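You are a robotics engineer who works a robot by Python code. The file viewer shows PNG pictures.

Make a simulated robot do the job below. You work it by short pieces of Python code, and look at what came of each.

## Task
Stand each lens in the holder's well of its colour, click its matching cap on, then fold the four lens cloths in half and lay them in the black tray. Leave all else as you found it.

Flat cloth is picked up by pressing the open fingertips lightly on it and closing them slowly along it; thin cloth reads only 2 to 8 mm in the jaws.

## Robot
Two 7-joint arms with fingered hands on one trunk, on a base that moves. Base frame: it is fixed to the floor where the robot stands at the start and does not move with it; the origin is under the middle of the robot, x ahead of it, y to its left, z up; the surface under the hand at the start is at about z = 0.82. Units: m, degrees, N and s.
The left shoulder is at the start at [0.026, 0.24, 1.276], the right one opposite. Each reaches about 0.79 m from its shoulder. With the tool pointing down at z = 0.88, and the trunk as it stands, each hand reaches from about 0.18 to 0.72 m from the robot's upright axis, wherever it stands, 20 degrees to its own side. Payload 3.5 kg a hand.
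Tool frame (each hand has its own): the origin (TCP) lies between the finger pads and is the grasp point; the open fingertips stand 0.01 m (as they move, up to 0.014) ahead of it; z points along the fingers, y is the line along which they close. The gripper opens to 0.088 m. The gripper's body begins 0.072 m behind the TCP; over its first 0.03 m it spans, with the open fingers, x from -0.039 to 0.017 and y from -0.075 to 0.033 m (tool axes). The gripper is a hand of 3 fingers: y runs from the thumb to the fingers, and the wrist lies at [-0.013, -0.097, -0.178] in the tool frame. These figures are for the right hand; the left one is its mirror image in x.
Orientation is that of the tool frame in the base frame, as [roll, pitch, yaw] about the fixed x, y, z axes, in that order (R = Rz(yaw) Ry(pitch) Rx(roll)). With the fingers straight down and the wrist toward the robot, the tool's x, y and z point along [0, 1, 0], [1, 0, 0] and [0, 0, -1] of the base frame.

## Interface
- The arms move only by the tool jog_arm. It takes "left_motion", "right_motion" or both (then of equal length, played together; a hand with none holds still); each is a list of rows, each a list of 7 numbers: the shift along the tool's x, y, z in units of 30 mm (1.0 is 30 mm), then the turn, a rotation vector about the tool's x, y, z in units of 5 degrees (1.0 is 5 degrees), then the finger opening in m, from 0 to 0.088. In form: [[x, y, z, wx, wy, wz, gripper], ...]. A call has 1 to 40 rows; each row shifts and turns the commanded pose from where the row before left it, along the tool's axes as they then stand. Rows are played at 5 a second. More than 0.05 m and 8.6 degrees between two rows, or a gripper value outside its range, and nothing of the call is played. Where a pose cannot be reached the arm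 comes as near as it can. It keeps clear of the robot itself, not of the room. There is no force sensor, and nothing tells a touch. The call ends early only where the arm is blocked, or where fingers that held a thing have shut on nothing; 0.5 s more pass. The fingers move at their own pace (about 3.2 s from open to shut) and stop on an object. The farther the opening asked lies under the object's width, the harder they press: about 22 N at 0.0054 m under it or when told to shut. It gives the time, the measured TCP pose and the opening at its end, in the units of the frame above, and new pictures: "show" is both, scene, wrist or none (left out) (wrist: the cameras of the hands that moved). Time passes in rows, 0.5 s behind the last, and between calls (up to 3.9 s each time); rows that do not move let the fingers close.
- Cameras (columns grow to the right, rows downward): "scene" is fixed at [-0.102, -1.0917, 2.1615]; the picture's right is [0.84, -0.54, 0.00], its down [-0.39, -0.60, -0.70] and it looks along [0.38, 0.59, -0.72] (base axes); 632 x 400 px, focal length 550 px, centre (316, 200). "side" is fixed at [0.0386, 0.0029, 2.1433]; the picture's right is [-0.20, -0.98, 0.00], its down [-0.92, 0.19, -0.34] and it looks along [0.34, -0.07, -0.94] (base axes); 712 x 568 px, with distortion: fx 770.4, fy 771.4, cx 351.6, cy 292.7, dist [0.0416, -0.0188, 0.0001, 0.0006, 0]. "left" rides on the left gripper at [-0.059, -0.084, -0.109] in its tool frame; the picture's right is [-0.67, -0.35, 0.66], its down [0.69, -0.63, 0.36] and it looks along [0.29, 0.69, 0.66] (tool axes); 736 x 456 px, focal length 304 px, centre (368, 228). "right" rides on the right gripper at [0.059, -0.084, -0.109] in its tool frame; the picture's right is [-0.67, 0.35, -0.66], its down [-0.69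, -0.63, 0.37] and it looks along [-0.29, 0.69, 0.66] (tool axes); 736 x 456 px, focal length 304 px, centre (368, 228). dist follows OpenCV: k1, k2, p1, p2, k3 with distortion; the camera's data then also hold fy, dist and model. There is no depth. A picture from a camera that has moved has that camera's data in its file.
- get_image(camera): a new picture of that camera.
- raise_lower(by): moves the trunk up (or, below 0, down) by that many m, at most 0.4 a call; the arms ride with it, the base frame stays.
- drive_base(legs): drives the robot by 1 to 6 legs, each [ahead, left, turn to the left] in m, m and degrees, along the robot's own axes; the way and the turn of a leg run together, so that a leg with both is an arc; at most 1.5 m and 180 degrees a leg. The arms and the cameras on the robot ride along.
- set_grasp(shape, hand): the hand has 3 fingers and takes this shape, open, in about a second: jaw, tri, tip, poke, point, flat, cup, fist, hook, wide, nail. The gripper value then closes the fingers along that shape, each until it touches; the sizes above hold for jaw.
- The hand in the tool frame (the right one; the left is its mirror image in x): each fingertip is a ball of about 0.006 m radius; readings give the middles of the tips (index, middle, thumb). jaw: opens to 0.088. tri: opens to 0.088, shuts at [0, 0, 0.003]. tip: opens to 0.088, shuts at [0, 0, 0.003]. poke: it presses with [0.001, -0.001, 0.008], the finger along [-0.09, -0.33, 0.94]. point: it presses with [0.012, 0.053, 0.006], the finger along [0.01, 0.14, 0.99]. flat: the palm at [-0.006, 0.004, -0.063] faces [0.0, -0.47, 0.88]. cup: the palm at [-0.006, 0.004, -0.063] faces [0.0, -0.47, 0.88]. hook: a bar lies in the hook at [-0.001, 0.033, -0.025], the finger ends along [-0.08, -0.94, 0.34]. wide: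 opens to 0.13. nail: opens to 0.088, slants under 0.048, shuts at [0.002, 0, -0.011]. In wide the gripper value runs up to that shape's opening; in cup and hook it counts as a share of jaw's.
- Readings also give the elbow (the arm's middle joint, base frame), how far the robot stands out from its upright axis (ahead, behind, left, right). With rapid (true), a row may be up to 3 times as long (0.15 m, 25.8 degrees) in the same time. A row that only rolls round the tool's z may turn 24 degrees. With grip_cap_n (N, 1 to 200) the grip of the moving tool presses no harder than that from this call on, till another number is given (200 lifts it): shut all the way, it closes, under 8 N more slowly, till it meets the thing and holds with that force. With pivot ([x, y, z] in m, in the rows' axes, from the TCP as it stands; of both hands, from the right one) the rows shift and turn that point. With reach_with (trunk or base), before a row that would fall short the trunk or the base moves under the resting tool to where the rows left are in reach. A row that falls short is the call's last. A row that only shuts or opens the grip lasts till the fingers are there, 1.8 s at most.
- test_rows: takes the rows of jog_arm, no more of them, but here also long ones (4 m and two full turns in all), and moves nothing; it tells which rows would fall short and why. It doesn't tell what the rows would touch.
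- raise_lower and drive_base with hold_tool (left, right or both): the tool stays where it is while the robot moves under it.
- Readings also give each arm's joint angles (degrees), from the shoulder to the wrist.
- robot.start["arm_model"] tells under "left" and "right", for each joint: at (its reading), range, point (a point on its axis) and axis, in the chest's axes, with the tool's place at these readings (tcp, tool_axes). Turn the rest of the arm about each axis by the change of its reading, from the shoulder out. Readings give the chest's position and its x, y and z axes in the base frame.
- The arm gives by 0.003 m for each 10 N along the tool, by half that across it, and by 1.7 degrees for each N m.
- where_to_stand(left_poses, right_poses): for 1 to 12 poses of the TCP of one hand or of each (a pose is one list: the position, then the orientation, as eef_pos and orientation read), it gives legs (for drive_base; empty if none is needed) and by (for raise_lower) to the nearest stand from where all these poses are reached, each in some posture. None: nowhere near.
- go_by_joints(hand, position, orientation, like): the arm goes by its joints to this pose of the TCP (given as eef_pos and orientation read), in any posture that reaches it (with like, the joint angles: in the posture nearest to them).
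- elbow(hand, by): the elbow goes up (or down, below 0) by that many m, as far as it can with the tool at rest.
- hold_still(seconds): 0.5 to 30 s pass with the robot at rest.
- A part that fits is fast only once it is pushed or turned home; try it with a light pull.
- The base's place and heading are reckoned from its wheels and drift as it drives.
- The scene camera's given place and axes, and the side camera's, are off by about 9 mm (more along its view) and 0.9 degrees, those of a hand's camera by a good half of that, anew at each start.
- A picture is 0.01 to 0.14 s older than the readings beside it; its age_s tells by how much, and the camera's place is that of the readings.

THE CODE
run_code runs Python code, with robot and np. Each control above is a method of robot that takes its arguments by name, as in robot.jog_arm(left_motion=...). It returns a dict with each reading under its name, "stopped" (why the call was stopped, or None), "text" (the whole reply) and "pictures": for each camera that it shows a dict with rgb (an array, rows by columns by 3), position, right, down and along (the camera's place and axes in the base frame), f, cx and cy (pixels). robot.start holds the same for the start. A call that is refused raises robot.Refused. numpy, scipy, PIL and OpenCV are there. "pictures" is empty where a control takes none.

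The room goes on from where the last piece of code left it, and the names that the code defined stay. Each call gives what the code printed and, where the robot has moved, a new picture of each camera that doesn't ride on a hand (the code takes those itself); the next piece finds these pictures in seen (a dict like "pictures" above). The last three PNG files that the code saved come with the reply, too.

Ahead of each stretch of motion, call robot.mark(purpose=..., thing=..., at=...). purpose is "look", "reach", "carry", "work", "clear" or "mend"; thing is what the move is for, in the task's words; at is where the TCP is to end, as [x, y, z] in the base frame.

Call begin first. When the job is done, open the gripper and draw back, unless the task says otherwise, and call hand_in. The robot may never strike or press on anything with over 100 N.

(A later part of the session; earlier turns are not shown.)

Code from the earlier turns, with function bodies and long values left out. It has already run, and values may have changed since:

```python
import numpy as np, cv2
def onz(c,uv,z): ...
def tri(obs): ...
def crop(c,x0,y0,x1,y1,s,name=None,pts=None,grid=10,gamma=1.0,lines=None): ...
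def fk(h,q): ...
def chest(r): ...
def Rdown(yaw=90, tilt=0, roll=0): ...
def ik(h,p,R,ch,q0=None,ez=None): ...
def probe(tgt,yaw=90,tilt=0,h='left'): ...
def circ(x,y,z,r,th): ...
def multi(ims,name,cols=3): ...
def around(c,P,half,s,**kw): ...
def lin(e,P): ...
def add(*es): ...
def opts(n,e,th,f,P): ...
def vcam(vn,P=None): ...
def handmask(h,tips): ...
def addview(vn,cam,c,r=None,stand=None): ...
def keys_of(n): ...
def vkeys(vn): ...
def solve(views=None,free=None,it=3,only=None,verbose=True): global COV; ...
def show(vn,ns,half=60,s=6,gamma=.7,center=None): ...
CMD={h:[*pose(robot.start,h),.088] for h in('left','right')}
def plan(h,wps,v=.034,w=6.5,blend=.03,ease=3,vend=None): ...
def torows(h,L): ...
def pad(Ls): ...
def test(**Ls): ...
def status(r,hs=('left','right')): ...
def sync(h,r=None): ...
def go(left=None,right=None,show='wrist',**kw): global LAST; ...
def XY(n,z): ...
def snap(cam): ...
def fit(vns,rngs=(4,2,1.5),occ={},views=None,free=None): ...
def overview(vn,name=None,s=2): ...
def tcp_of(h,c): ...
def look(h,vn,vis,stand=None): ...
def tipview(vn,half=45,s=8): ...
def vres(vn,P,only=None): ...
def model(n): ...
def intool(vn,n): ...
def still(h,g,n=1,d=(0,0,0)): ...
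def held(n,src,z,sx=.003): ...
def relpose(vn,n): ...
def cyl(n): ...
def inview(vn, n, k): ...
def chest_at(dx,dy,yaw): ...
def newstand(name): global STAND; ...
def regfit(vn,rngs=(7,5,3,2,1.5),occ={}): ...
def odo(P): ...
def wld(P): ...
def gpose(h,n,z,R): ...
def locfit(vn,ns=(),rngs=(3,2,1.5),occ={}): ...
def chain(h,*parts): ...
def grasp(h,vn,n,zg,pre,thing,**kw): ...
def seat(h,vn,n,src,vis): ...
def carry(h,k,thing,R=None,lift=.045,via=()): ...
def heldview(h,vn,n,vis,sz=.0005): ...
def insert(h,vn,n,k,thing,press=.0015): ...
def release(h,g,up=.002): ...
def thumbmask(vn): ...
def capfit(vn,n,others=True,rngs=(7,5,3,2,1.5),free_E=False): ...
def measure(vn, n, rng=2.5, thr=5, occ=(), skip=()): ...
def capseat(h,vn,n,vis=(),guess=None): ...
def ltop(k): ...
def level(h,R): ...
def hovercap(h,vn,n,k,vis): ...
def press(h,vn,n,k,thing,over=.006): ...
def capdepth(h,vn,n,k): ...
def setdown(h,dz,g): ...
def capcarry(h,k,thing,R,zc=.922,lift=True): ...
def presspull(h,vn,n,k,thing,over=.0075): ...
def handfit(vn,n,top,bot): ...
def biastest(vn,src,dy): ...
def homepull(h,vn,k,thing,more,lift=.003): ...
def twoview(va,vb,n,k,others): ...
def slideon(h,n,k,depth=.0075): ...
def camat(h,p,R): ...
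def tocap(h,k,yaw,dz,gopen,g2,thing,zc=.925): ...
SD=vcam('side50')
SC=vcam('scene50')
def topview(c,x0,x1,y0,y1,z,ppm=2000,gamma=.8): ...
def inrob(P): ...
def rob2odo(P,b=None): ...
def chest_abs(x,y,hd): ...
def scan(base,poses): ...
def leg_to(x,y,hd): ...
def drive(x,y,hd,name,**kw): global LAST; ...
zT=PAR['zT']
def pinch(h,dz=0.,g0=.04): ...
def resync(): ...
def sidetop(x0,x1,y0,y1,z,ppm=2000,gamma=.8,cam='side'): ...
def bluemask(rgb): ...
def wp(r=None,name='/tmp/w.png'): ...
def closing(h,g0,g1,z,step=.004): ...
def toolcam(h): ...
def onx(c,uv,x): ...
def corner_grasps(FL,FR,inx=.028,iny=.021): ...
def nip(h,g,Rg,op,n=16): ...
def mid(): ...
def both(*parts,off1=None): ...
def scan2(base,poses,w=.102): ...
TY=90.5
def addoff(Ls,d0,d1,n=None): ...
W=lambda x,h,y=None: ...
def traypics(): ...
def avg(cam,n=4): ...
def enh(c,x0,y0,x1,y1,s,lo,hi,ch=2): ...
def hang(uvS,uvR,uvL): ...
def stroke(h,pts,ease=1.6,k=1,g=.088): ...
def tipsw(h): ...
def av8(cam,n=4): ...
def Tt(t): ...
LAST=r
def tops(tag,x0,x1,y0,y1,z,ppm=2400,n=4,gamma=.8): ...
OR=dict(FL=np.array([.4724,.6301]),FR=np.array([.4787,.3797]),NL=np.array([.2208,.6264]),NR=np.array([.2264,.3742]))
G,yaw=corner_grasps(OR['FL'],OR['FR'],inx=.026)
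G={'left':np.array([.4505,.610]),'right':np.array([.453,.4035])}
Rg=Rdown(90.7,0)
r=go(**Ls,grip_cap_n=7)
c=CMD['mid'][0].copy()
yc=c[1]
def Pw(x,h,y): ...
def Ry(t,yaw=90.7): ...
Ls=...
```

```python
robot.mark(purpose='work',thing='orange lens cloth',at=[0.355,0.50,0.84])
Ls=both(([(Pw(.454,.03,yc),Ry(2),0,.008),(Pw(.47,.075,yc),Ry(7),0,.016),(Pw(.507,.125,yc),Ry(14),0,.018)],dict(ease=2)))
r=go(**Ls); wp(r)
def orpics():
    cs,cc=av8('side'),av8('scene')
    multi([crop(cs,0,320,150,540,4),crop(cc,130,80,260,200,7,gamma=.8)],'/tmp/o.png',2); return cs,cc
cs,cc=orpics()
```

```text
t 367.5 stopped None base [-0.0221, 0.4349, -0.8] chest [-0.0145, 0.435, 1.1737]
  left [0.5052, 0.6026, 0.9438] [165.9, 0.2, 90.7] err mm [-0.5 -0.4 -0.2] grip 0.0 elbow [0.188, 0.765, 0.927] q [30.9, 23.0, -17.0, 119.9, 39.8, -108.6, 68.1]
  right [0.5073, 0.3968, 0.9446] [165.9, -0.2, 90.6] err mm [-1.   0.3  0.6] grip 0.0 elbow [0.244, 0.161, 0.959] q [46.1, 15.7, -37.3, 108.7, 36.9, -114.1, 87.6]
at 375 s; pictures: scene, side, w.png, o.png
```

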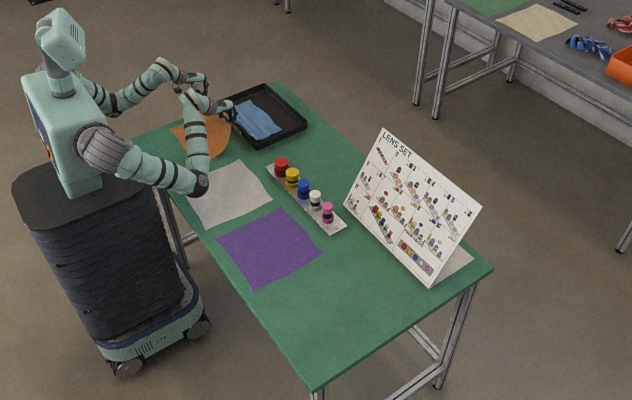

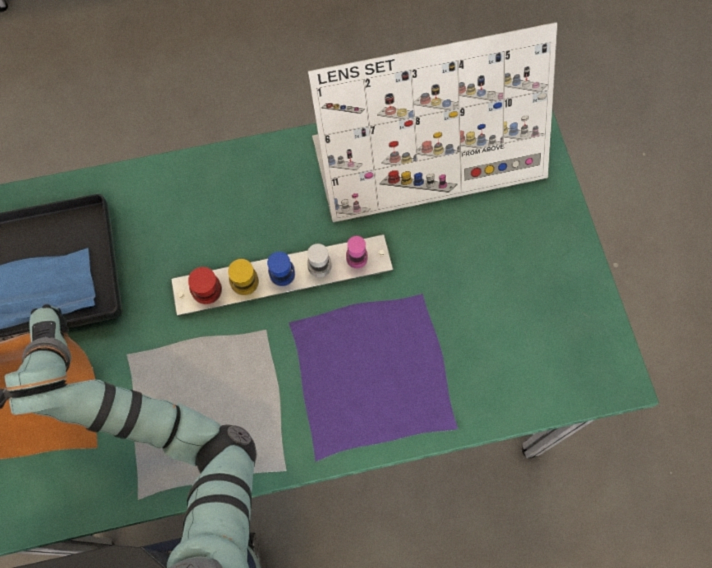

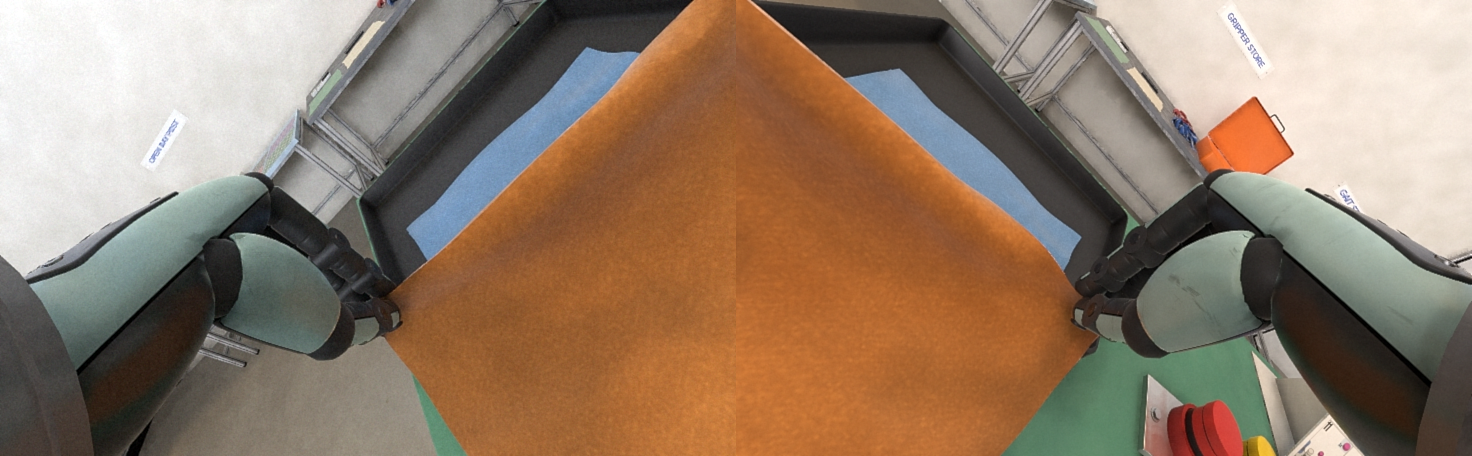

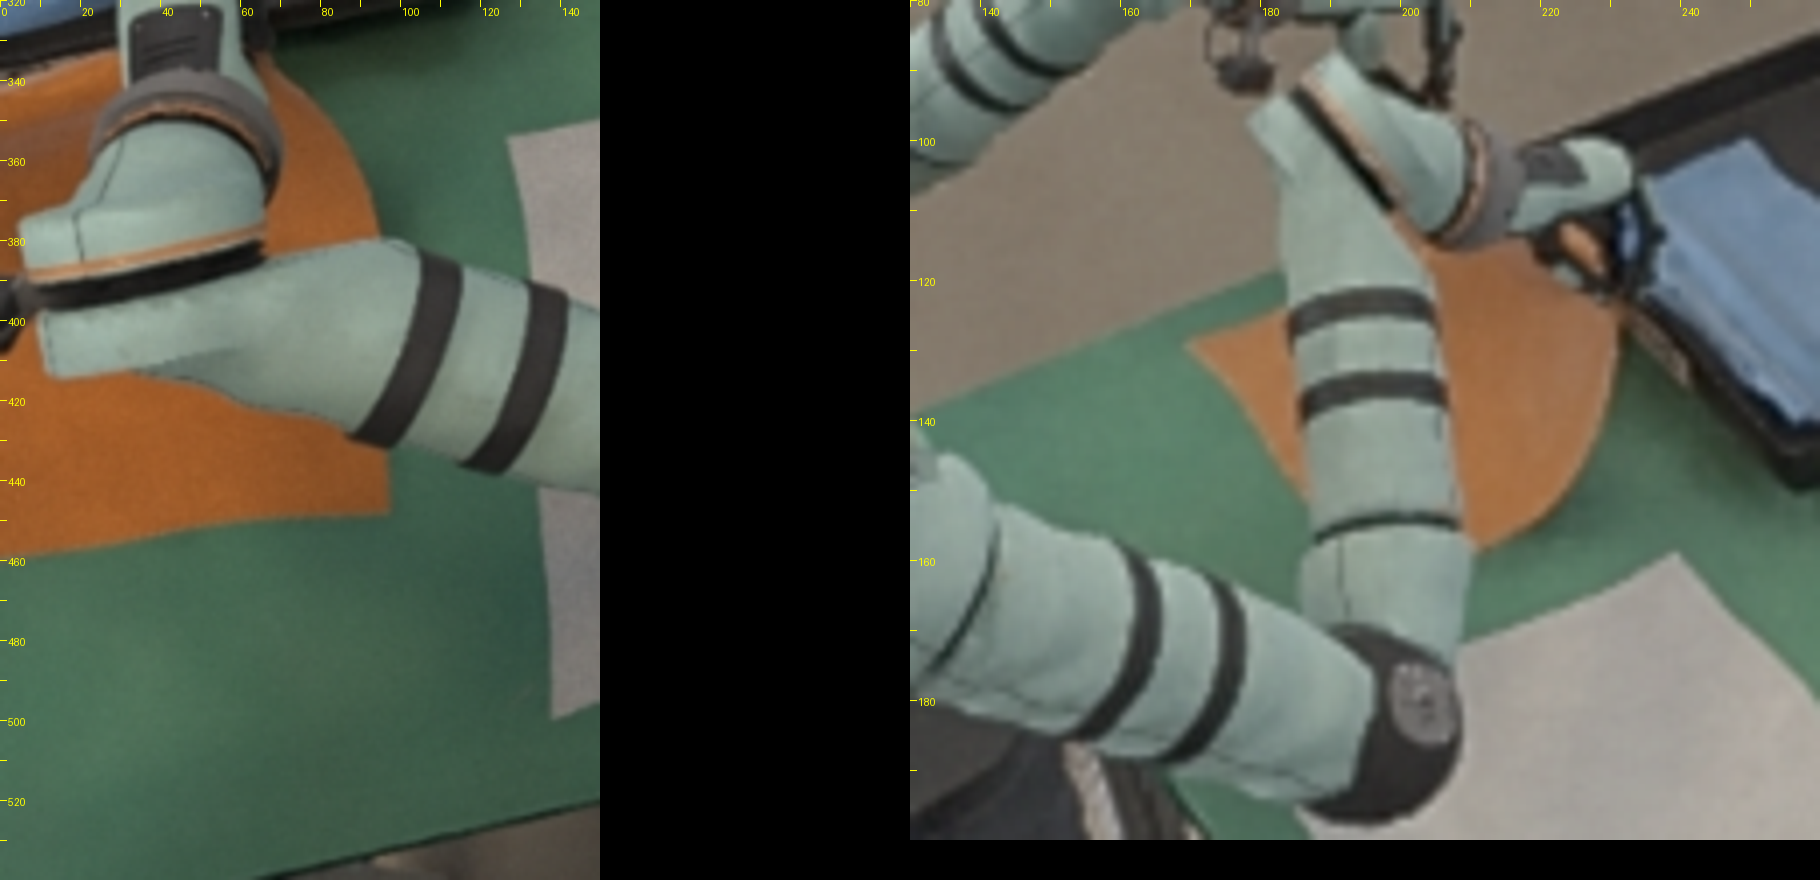

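```python
print(onz(SD,[(97.3,448.3),(60,449.3),(2,459),(138,499.8)],.821)); print(onz(SC,[(169,129),(178,138),(239.4,158.7)],.821))
```

```text
[[0.3277 0.3934 0.821 ]
 [0.339  0.4551 0.821 ]
 [0.343  0.5513 0.821 ]
 [0.2292 0.3349 0.821 ]]
[[0.3394 0.643  0.821 ]
 [0.3456 0.5715 0.821 ]
 [0.4828 0.3297 0.821 ]]
at 375 s; pictures: none, as the robot has not moved
```

```python
xe=.333; ye=.511; ya=84.6
Ls=both(([(Pw(.455,.118,yc+.002),Ry(16,89.5),0,.018),(Pw(.405,.088,yc+.006),Ry(14,87),0,.018),(Pw(.362,.05,ye-.001),Ry(11,85.2),0,.014),(Pw(.341,.03,ye),Ry(9,ya),0,.01),(Pw(xe,.021,ye),Ry(8,ya),0,.006)],dict(ease=2)))
print(test(**Ls)); print({h:Ls[h][-1][0] for h in Ls})
ch=chest_abs(*LAST['robot x, y, heading'])
for h in Ls:
    q=LAST[h+'_joint angles']
    for i in range(0,len(Ls[h]),3):
        q,e,el=ik(h,Ls[h][i][0],Ls[h][i][1],ch,q); print(h[0],i,round(e,1),q.round(0),el.round(3))
```

```text
([17, 17], ['every row is in reach'])
{'left': array([0.3427, 0.6138, 0.84  ]), 'right': array([0.3233, 0.4082, 0.84  ])}
l 0 0.0 [  30.   23.  -17.  120.   39. -108.   68.] [0.186 0.767 0.926]
l 3 0.0 [  23.   25.  -19.  130.   37. -109.   69.] [0.146 0.78  0.911]
l 6 0.0 [  15.   27.  -21.  136.   35. -105.   68.] [0.103 0.799 0.904]
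l 9 0.0 [   8.   30.  -23.  138.   33. -100.   67.] [0.069 0.813 0.904]
l 12 0.0 [  4.  32. -26. 139.  30. -96.  67.] [0.043 0.823 0.906]
l 15 0.0 [  1.  33. -27. 139.  28. -95.  66.] [0.03  0.826 0.908]
r 0 0.0 [  46.   16.  -38.  109.   36. -114.   88.] [0.243 0.161 0.957]
r 3 0.0 [  38.   14.  -41.  119.   32. -122.   92.] [0.21  0.164 0.93 ]
r 6 0.0 [  31.   11.  -46.  124.   27. -127.   97.] [0.171 0.172 0.905]
r 9 0.0 [  25.   10.  -51.  125.   23. -129.  100.] [0.141 0.172 0.891]
r 12 0.0 [  21.   11.  -54.  125.   21. -129.  103.] [0.119 0.169 0.884]
r 15 0.0 [  19.   11.  -56.  125.   20. -128.  104.] [0.107 0.165 0.881]
at 380 s; pictures: scene, side
```

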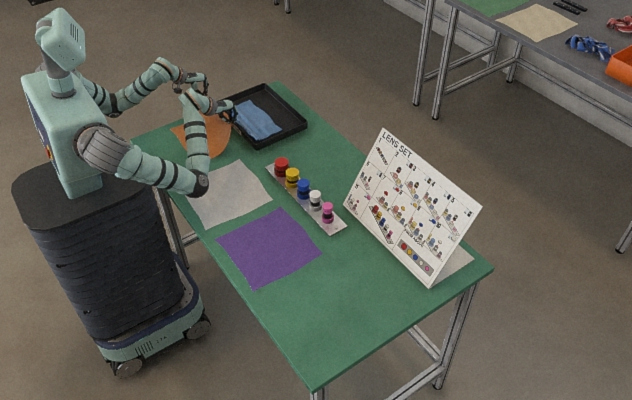

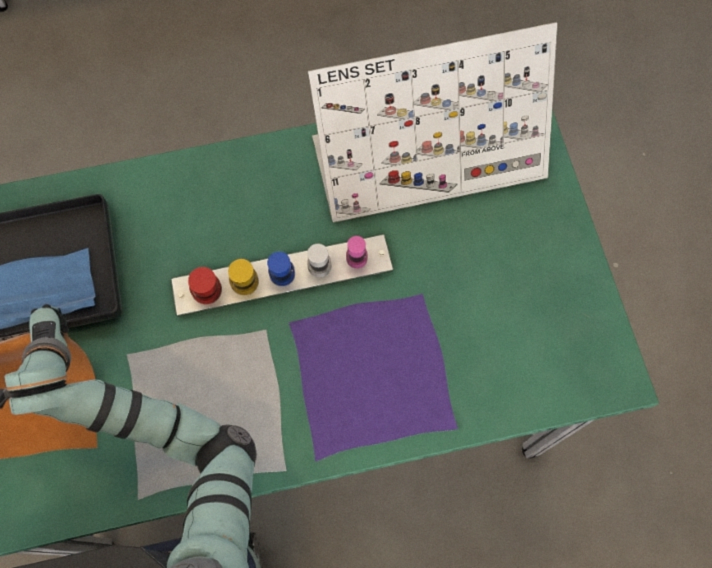

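```python
Ls=both(([(Pw(.455,.118,yc+.002),Ry(16,89.5),0,.018),(Pw(.405,.088,yc+.006),Ry(14,87),0,.018),(Pw(.365,.05,ye-.001),Ry(11,85.2),0,.014),(Pw(.342,.025,ye),Ry(9,ya),0,.009)],dict(ease=2)))
r=go(**Ls); wp(r); tops('o2',.28,.56,.35,.68,.826,ppm=2200,n=1); cs,cc=snap('side'),snap('scene')
multi([crop(cs,0,320,150,540,4),crop(cc,130,80,260,200,7,gamma=.8)],'/tmp/o.png',2)
```

```text
t 385.2 stopped None base [-0.0221, 0.4349, -0.8] chest [-0.0164, 0.4351, 1.1747]
  left [0.3513, 0.6136, 0.844] [171.2, 0.0, 84.5] err mm [-0.4 -0.2  0. ] grip 0.0 elbow [0.034, 0.825, 0.909] q [2.2, 32.6, -26.4, 138.0, 28.8, -94.2, 66.1]
  right [0.3314, 0.4085, 0.8446] [170.9, 0.1, 84.7] err mm [-0.9  0.3  0.6] grip 0.0 elbow [0.114, 0.164, 0.884] q [20.6, 11.6, -56.3, 124.7, 20.4, -128.2, 104.9]
o2l tcp [0.3514 0.6138 0.8441] minus cmd mm [-0.3  0.   0.1] deg [-0.02  0.19 -0.14]
o2r tcp [0.3316 0.4086 0.8448] minus cmd mm [-0.7  0.4  0.8] deg [-0.09 -0.08  0.16]
at 387 s; pictures: scene, side, w.png, top.png, o.png
```

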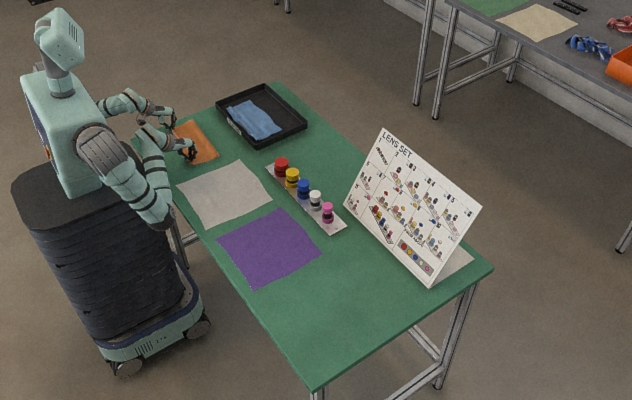

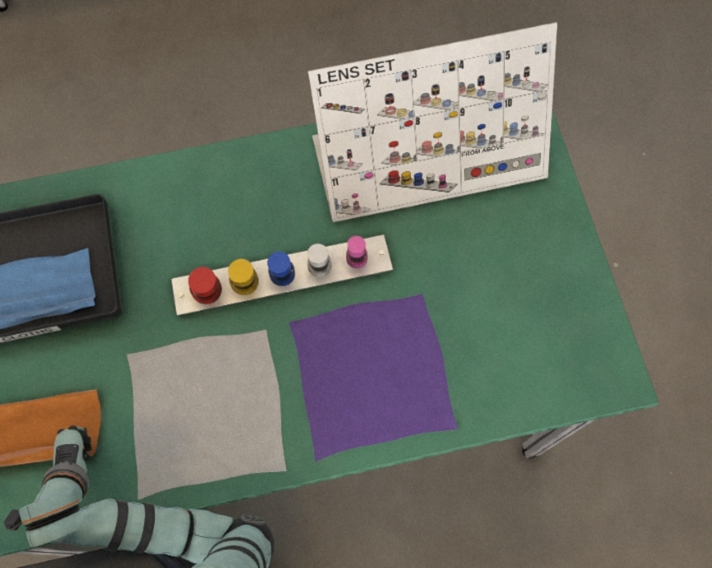

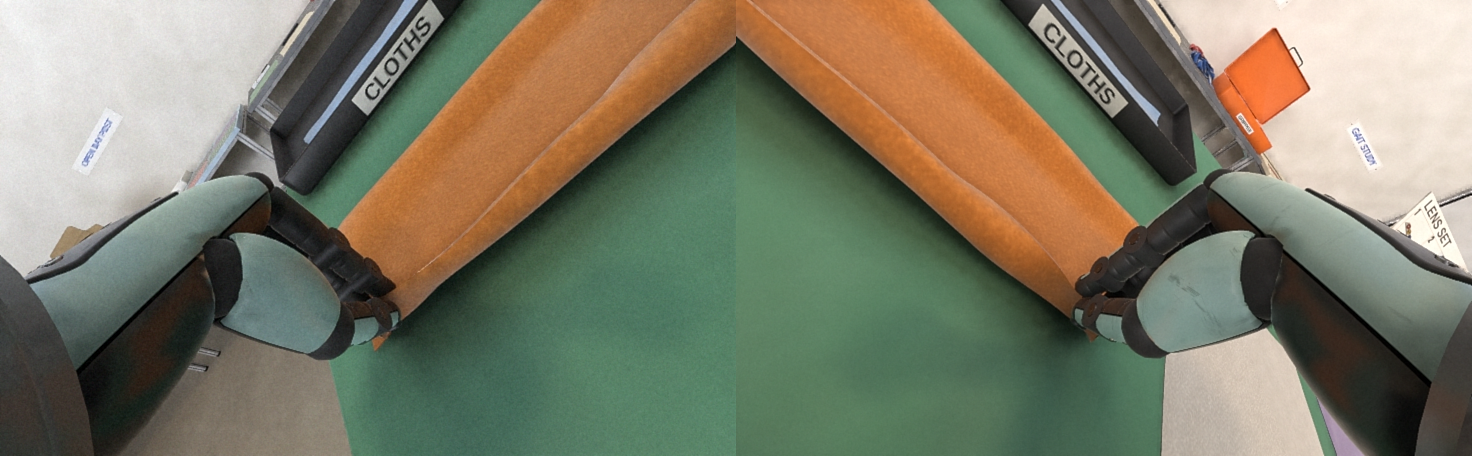

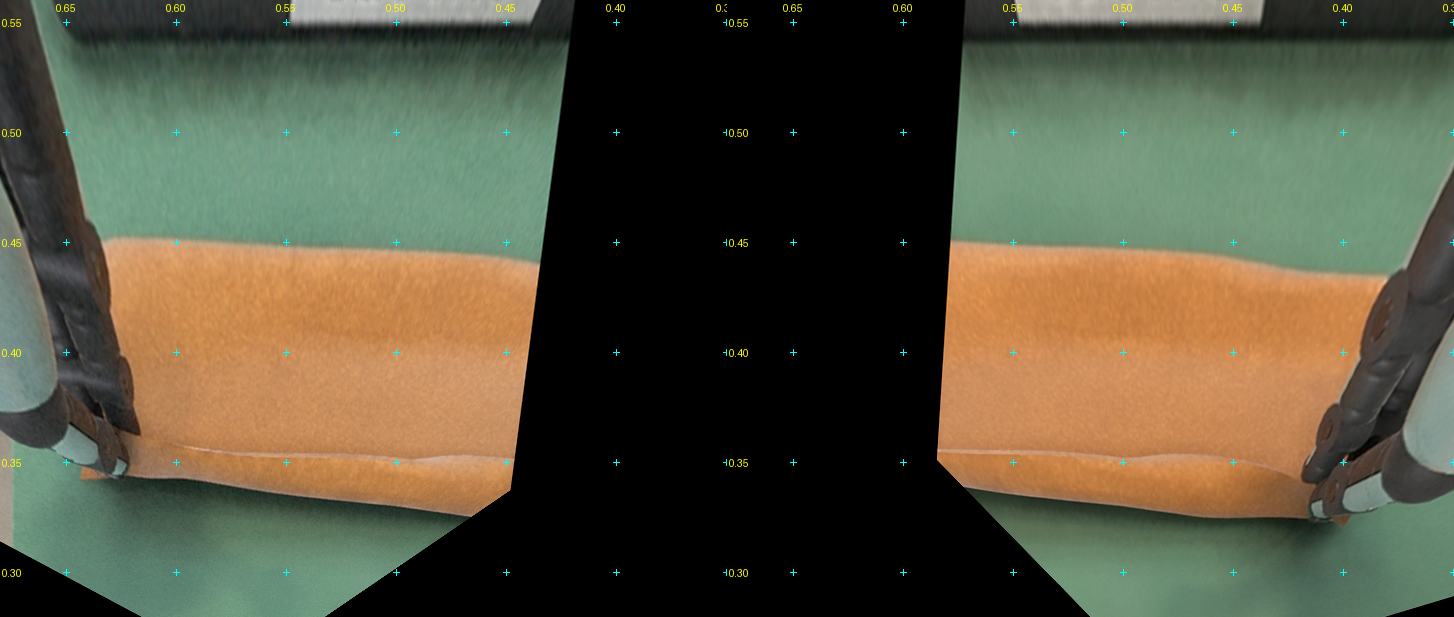

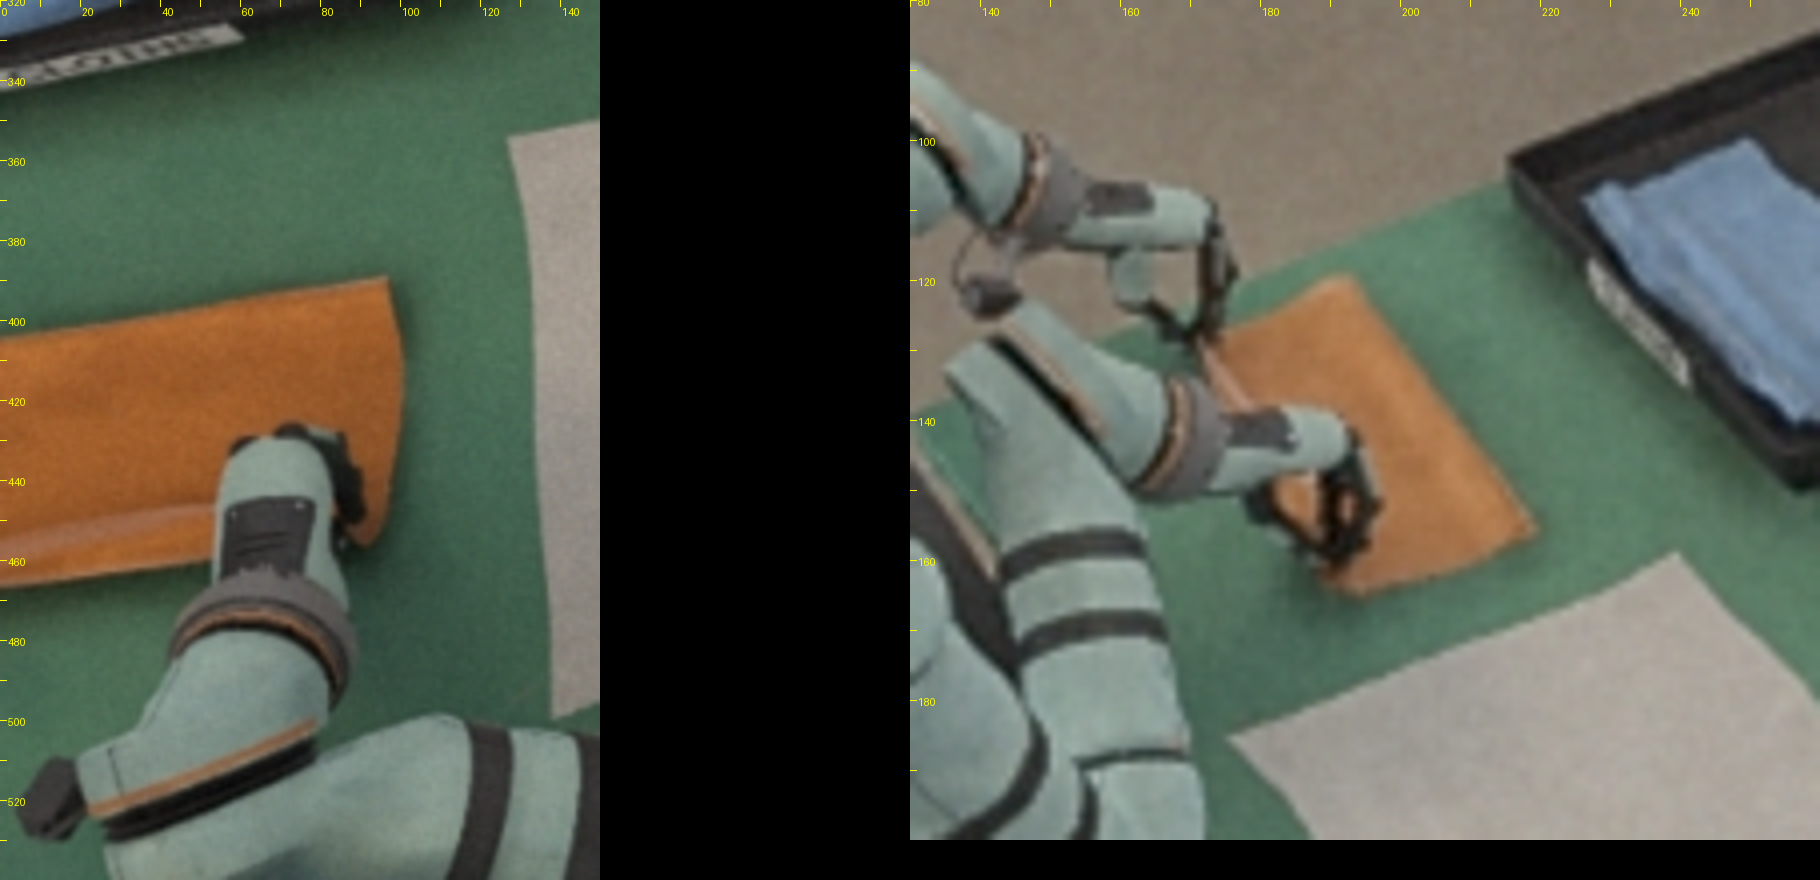

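```python
print(tri([(SD,(96.8,389.3)),(SC,(219.2,155.6))]), onz(SC,[(192.6,119.2)],.83))
print(onz(SD,[(96.8,389),(50,396.3),(2,404.3)],.828))
cl,cr=snap('left'),snap('right')
multi([crop(cl,330,150,600,370,3),crop(cr,130,150,400,370,3)],'/tmp/a.png',2)
```

```text
[0.4283 0.3844 0.8245] [[0.4386 0.6347 0.83  ]]
[[0.4282 0.3833 0.828 ]
 [0.4319 0.4631 0.828 ]
 [0.4349 0.5442 0.828 ]]
at 387 s; pictures: a.png
```

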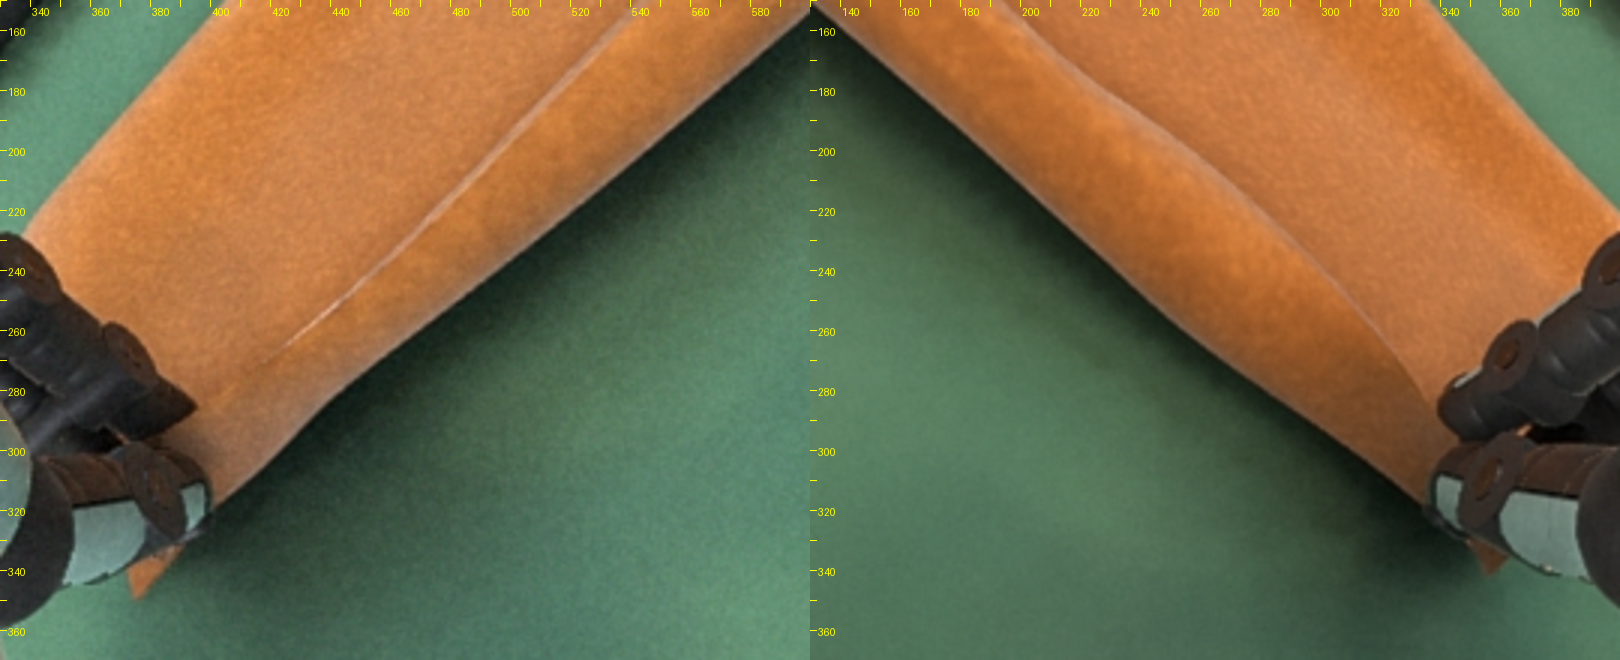

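```python
robot.mark(purpose='reach',thing='orange lens cloth',at=[0.43,0.503,0.83])
G={'left':np.array([.434,.6135]),'right':np.array([.425,.4055])}; Rg=Rdown(87.6,0); Ls={}
for h in G:
    p,R,_=CMD[h]; g=odo([*G[h],.8295])
    Ls[h]=chain(h,[(p+[0,0,-.001],R,.008),(p+[0,0,-.002],R,.016),(p+[0,0,-.002],R,.022),(p+[0,0,-.001],R,.026)],([(p+[0,0,.022],None,.032,.008),(np.r_[p[0]+.03,p[1],.877],None,.038,.018),(g+[0,0,.035],Rg,.04,.02)],dict(ease=2)))
print(test(**Ls))
r=go(**Ls); wp(r); tops('o3',.28,.50,.35,.68,.828,ppm=2200,n=1); cs,cc=snap('side'),snap('scene')
multi([crop(cs,0,320,150,540,4),crop(cc,130,80,260,200,7,gamma=.8)],'/tmp/o.png',2)
```

```text
([14, 14], ['every row is in reach'])
t 390.5 stopped None base [-0.0221, 0.4349, -0.8] chest [-0.0153, 0.4351, 1.1743]
  left [0.4338, 0.606, 0.8646] [-179.9, 0.0, 87.7] err mm [-0.2 -0.5  0.1] grip 0.0381 elbow [0.137, 0.778, 0.907] q [21.0, 23.9, -19.4, 122.4, 48.1, -113.7, 69.4]
  right [0.4243, 0.3983, 0.8647] [-180.0, -0.1, 87.3] err mm [-0.7 -0.2  0.2] grip 0.0385 elbow [0.193, 0.166, 0.919] q [35.1, 12.4, -41.0, 112.4, 43.4, -126.1, 97.6]
o3l tcp [0.4339 0.606  0.8645] minus cmd mm [-0.1 -0.5 -0. ] deg [0.   0.07 0.04]
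o3r tcp [0.4243 0.398  0.8648] minus cmd mm [-0.7 -0.5  0.3] deg [ 0.15  0.02 -0.24]
at 391 s; pictures: scene, side, w.png, top.png, o.png
```

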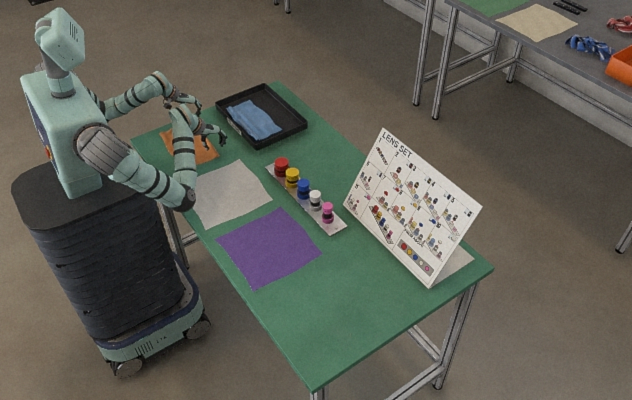

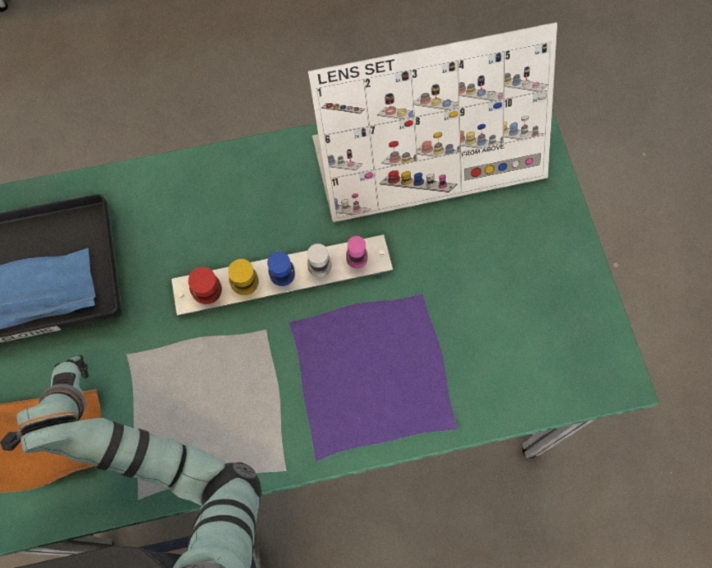

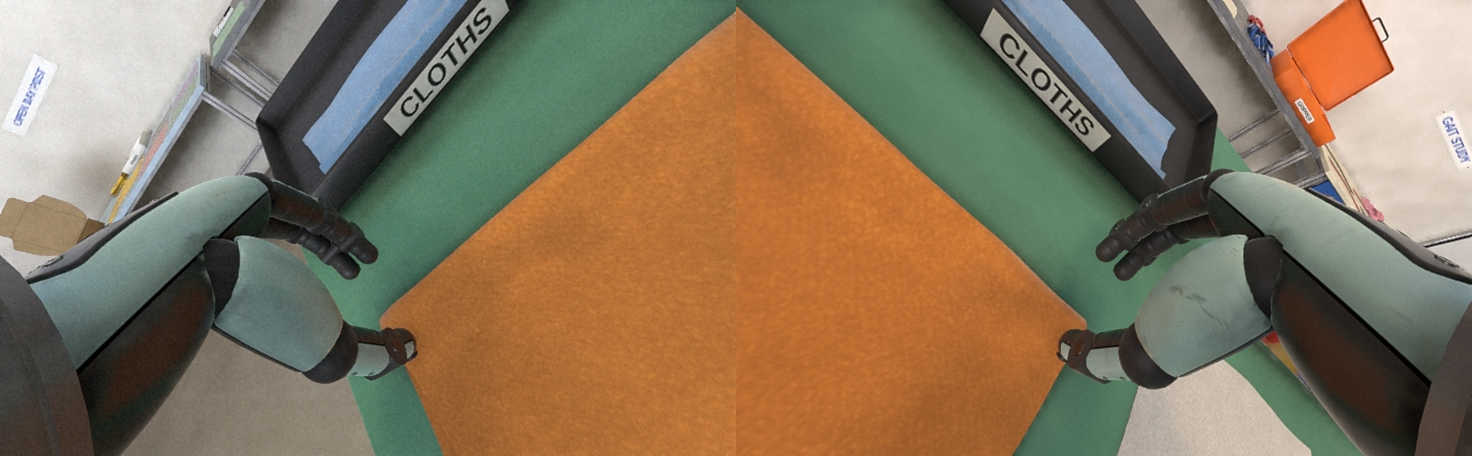

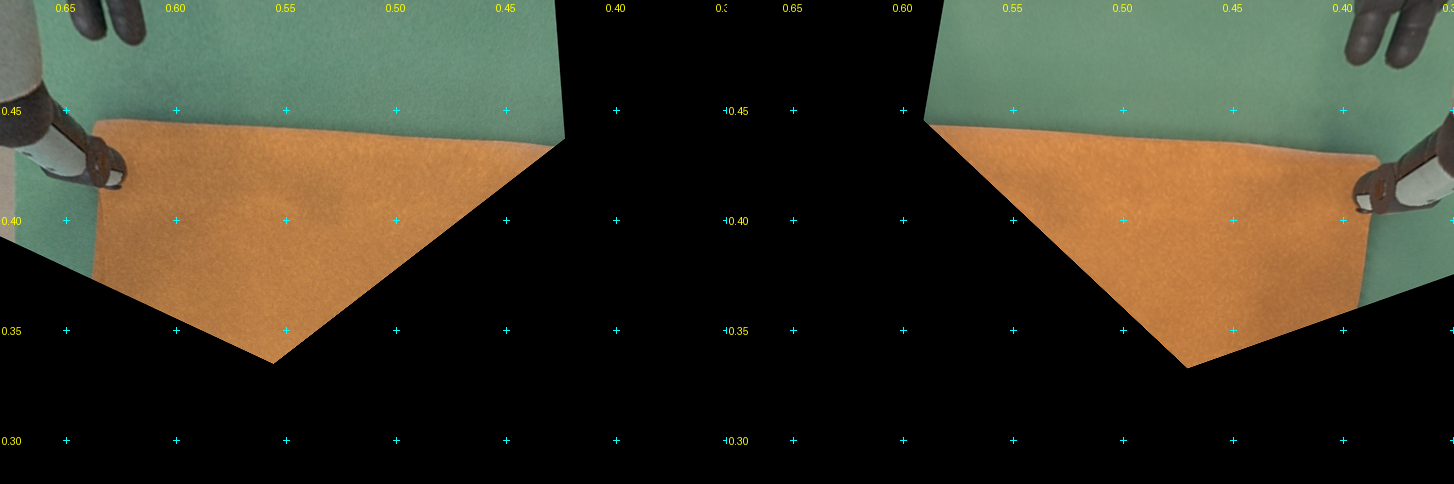

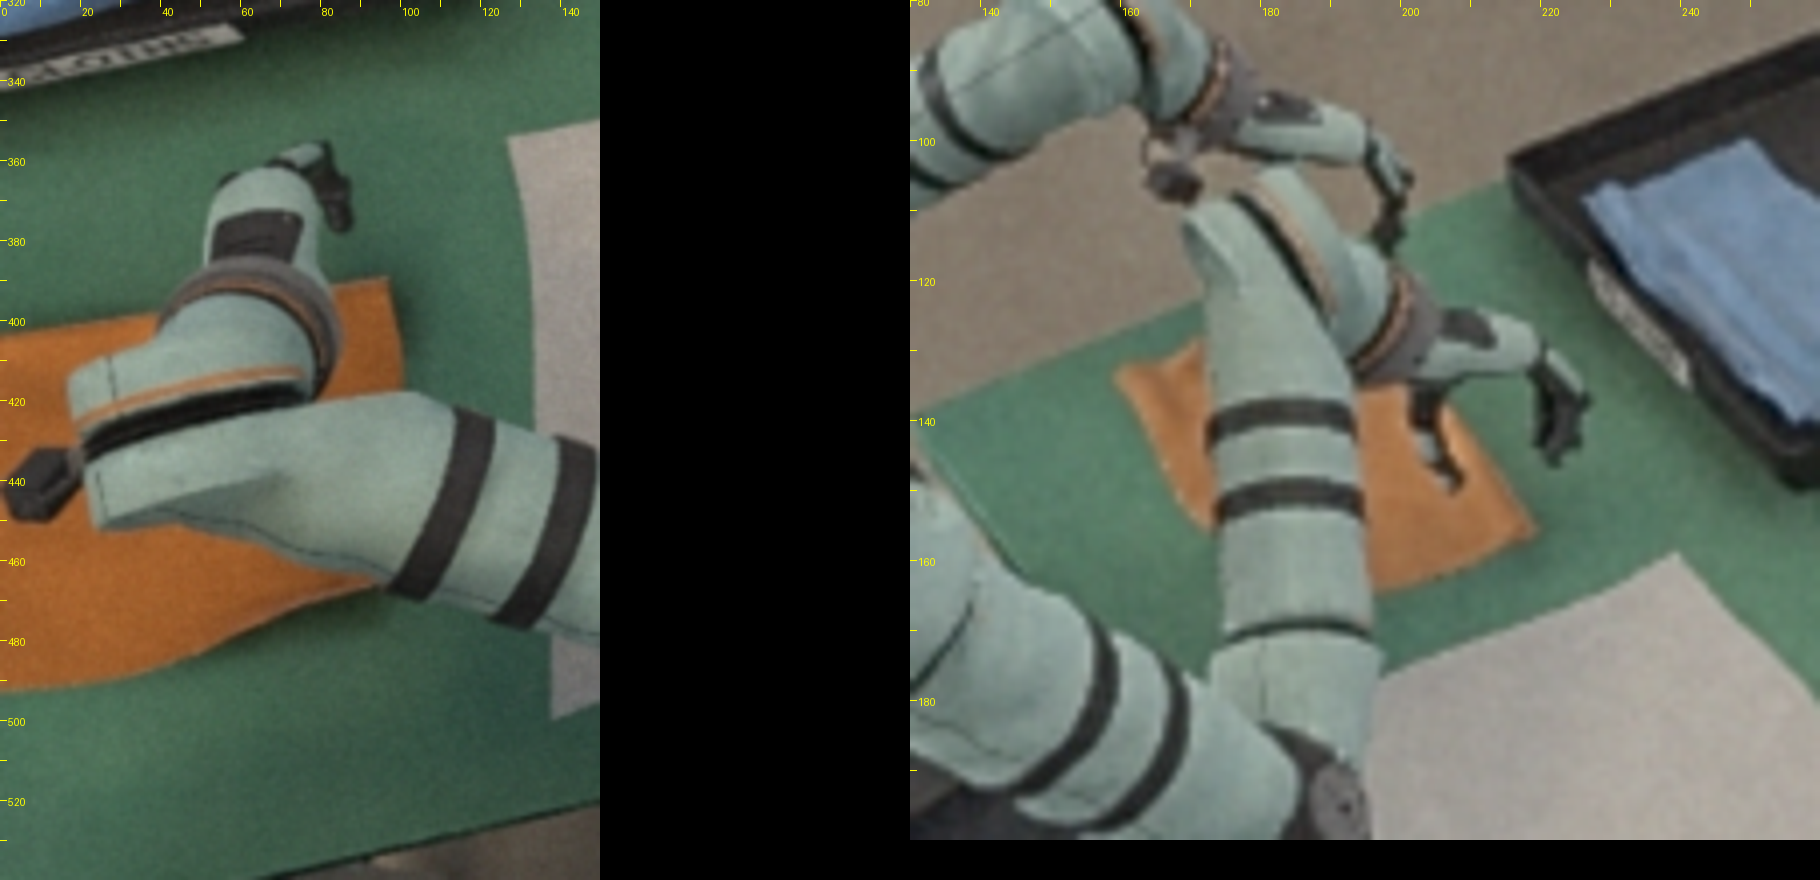

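```python
G={'left':np.array([.432,.6135]),'right':np.array([.421,.4055])}; Rg=Rdown(87.2,0)
Ls={h:nip(h,odo([*G[h],.8295]),Rg,.044,12) for h in G}
print(test(**Ls))
r=go(**Ls,grip_cap_n=7); wp(r)
```

```text
([19, 19], ['every row is in reach'])
t 398.7 stopped None base [-0.0221, 0.4349, -0.8] chest [-0.0164, 0.4348, 1.1744]
  left [0.4316, 0.6054, 0.8311] [-180.0, 0.1, 87.2] err mm [-0.4 -1.1  1.6] grip 0.0 elbow [0.122, 0.785, 0.905] q [18.3, 25.4, -22.3, 119.1, 42.2, -103.9, 66.0]
  right [0.4202, 0.3985, 0.8315] [-180.0, -0.1, 87.3] err mm [-0.8  0.   2. ] grip 0.0 elbow [0.186, 0.154, 0.916] q [33.6, 14.7, -44.9, 109.6, 38.4, -117.8, 96.7]
at 399 s; pictures: scene, side, w.png
```

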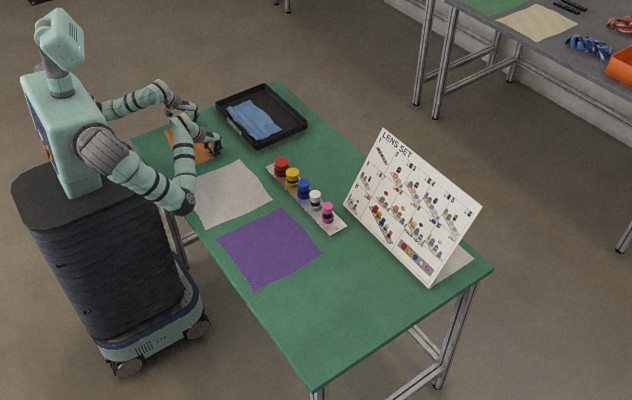

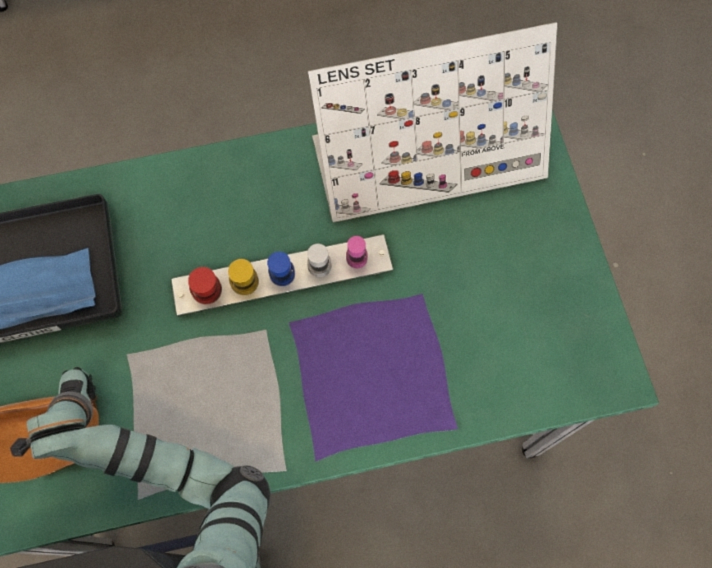

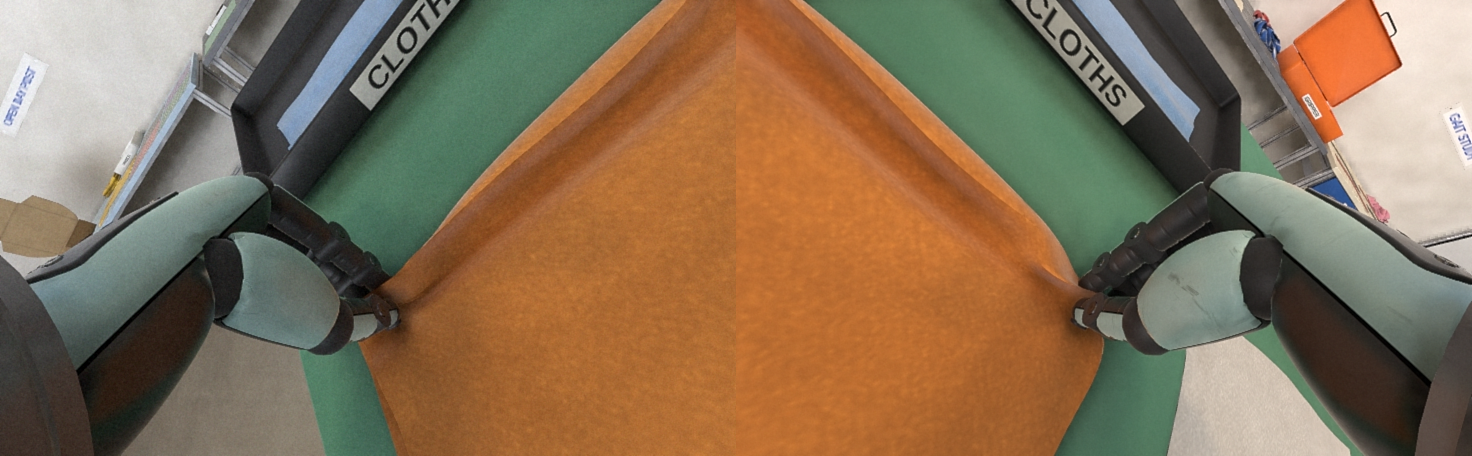

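```python
robot.mark(purpose='carry',thing='orange lens cloth',at=[0.605,0.489,0.845])
off=mid(); c=CMD['mid'][0].copy(); w=np.linalg.norm(off['left'][0]); print(c,w)
Ls=both(([(c+[.001,0,.02],Ry(1,87.4),0,.007),(Pw(.44,.08,c[1]-.003),Ry(5,88.5),0,.016),(Pw(.475,.14,.494),Ry(11,90),0,.02),(Pw(.52,.178,.489),Ry(16,TY),0,.02)],dict(ease=2)),off1={'left':[w,0,0],'right':[-w,0,0]})
print(test(**Ls))
r=go(**Ls); wp(r); cs,cc=snap('side'),snap('scene')
multi([crop(cs,0,260,130,420,5),crop(cc,170,60,290,170,7,gamma=.8)],'/tmp/o.png',2)
```

```text
[0.4265 0.5025 0.8295] 0.10414533114835249
([15, 15], ['every row is in reach'])
t 402.2 stopped None base [-0.0221, 0.4349, -0.8] chest [-0.0144, 0.4351, 1.1744]
  left [0.5193, 0.5926, 0.9967] [163.9, 0.2, 90.2] err mm [ 0.2 -0.5 -0.3] grip 0.0 elbow [0.222, 0.752, 0.948] q [38.4, 21.8, -15.0, 119.7, 45.4, -116.6, 70.8]
  right [0.5207, 0.3842, 0.9974] [164.1, 0.0, 90.2] err mm [-0.2 -0.7  0.4] grip 0.0 elbow [0.265, 0.16, 0.982] q [51.2, 16.8, -32.9, 110.2, 43.5, -120.4, 88.2]
at 403 s; pictures: scene, side, w.png, o.png
```

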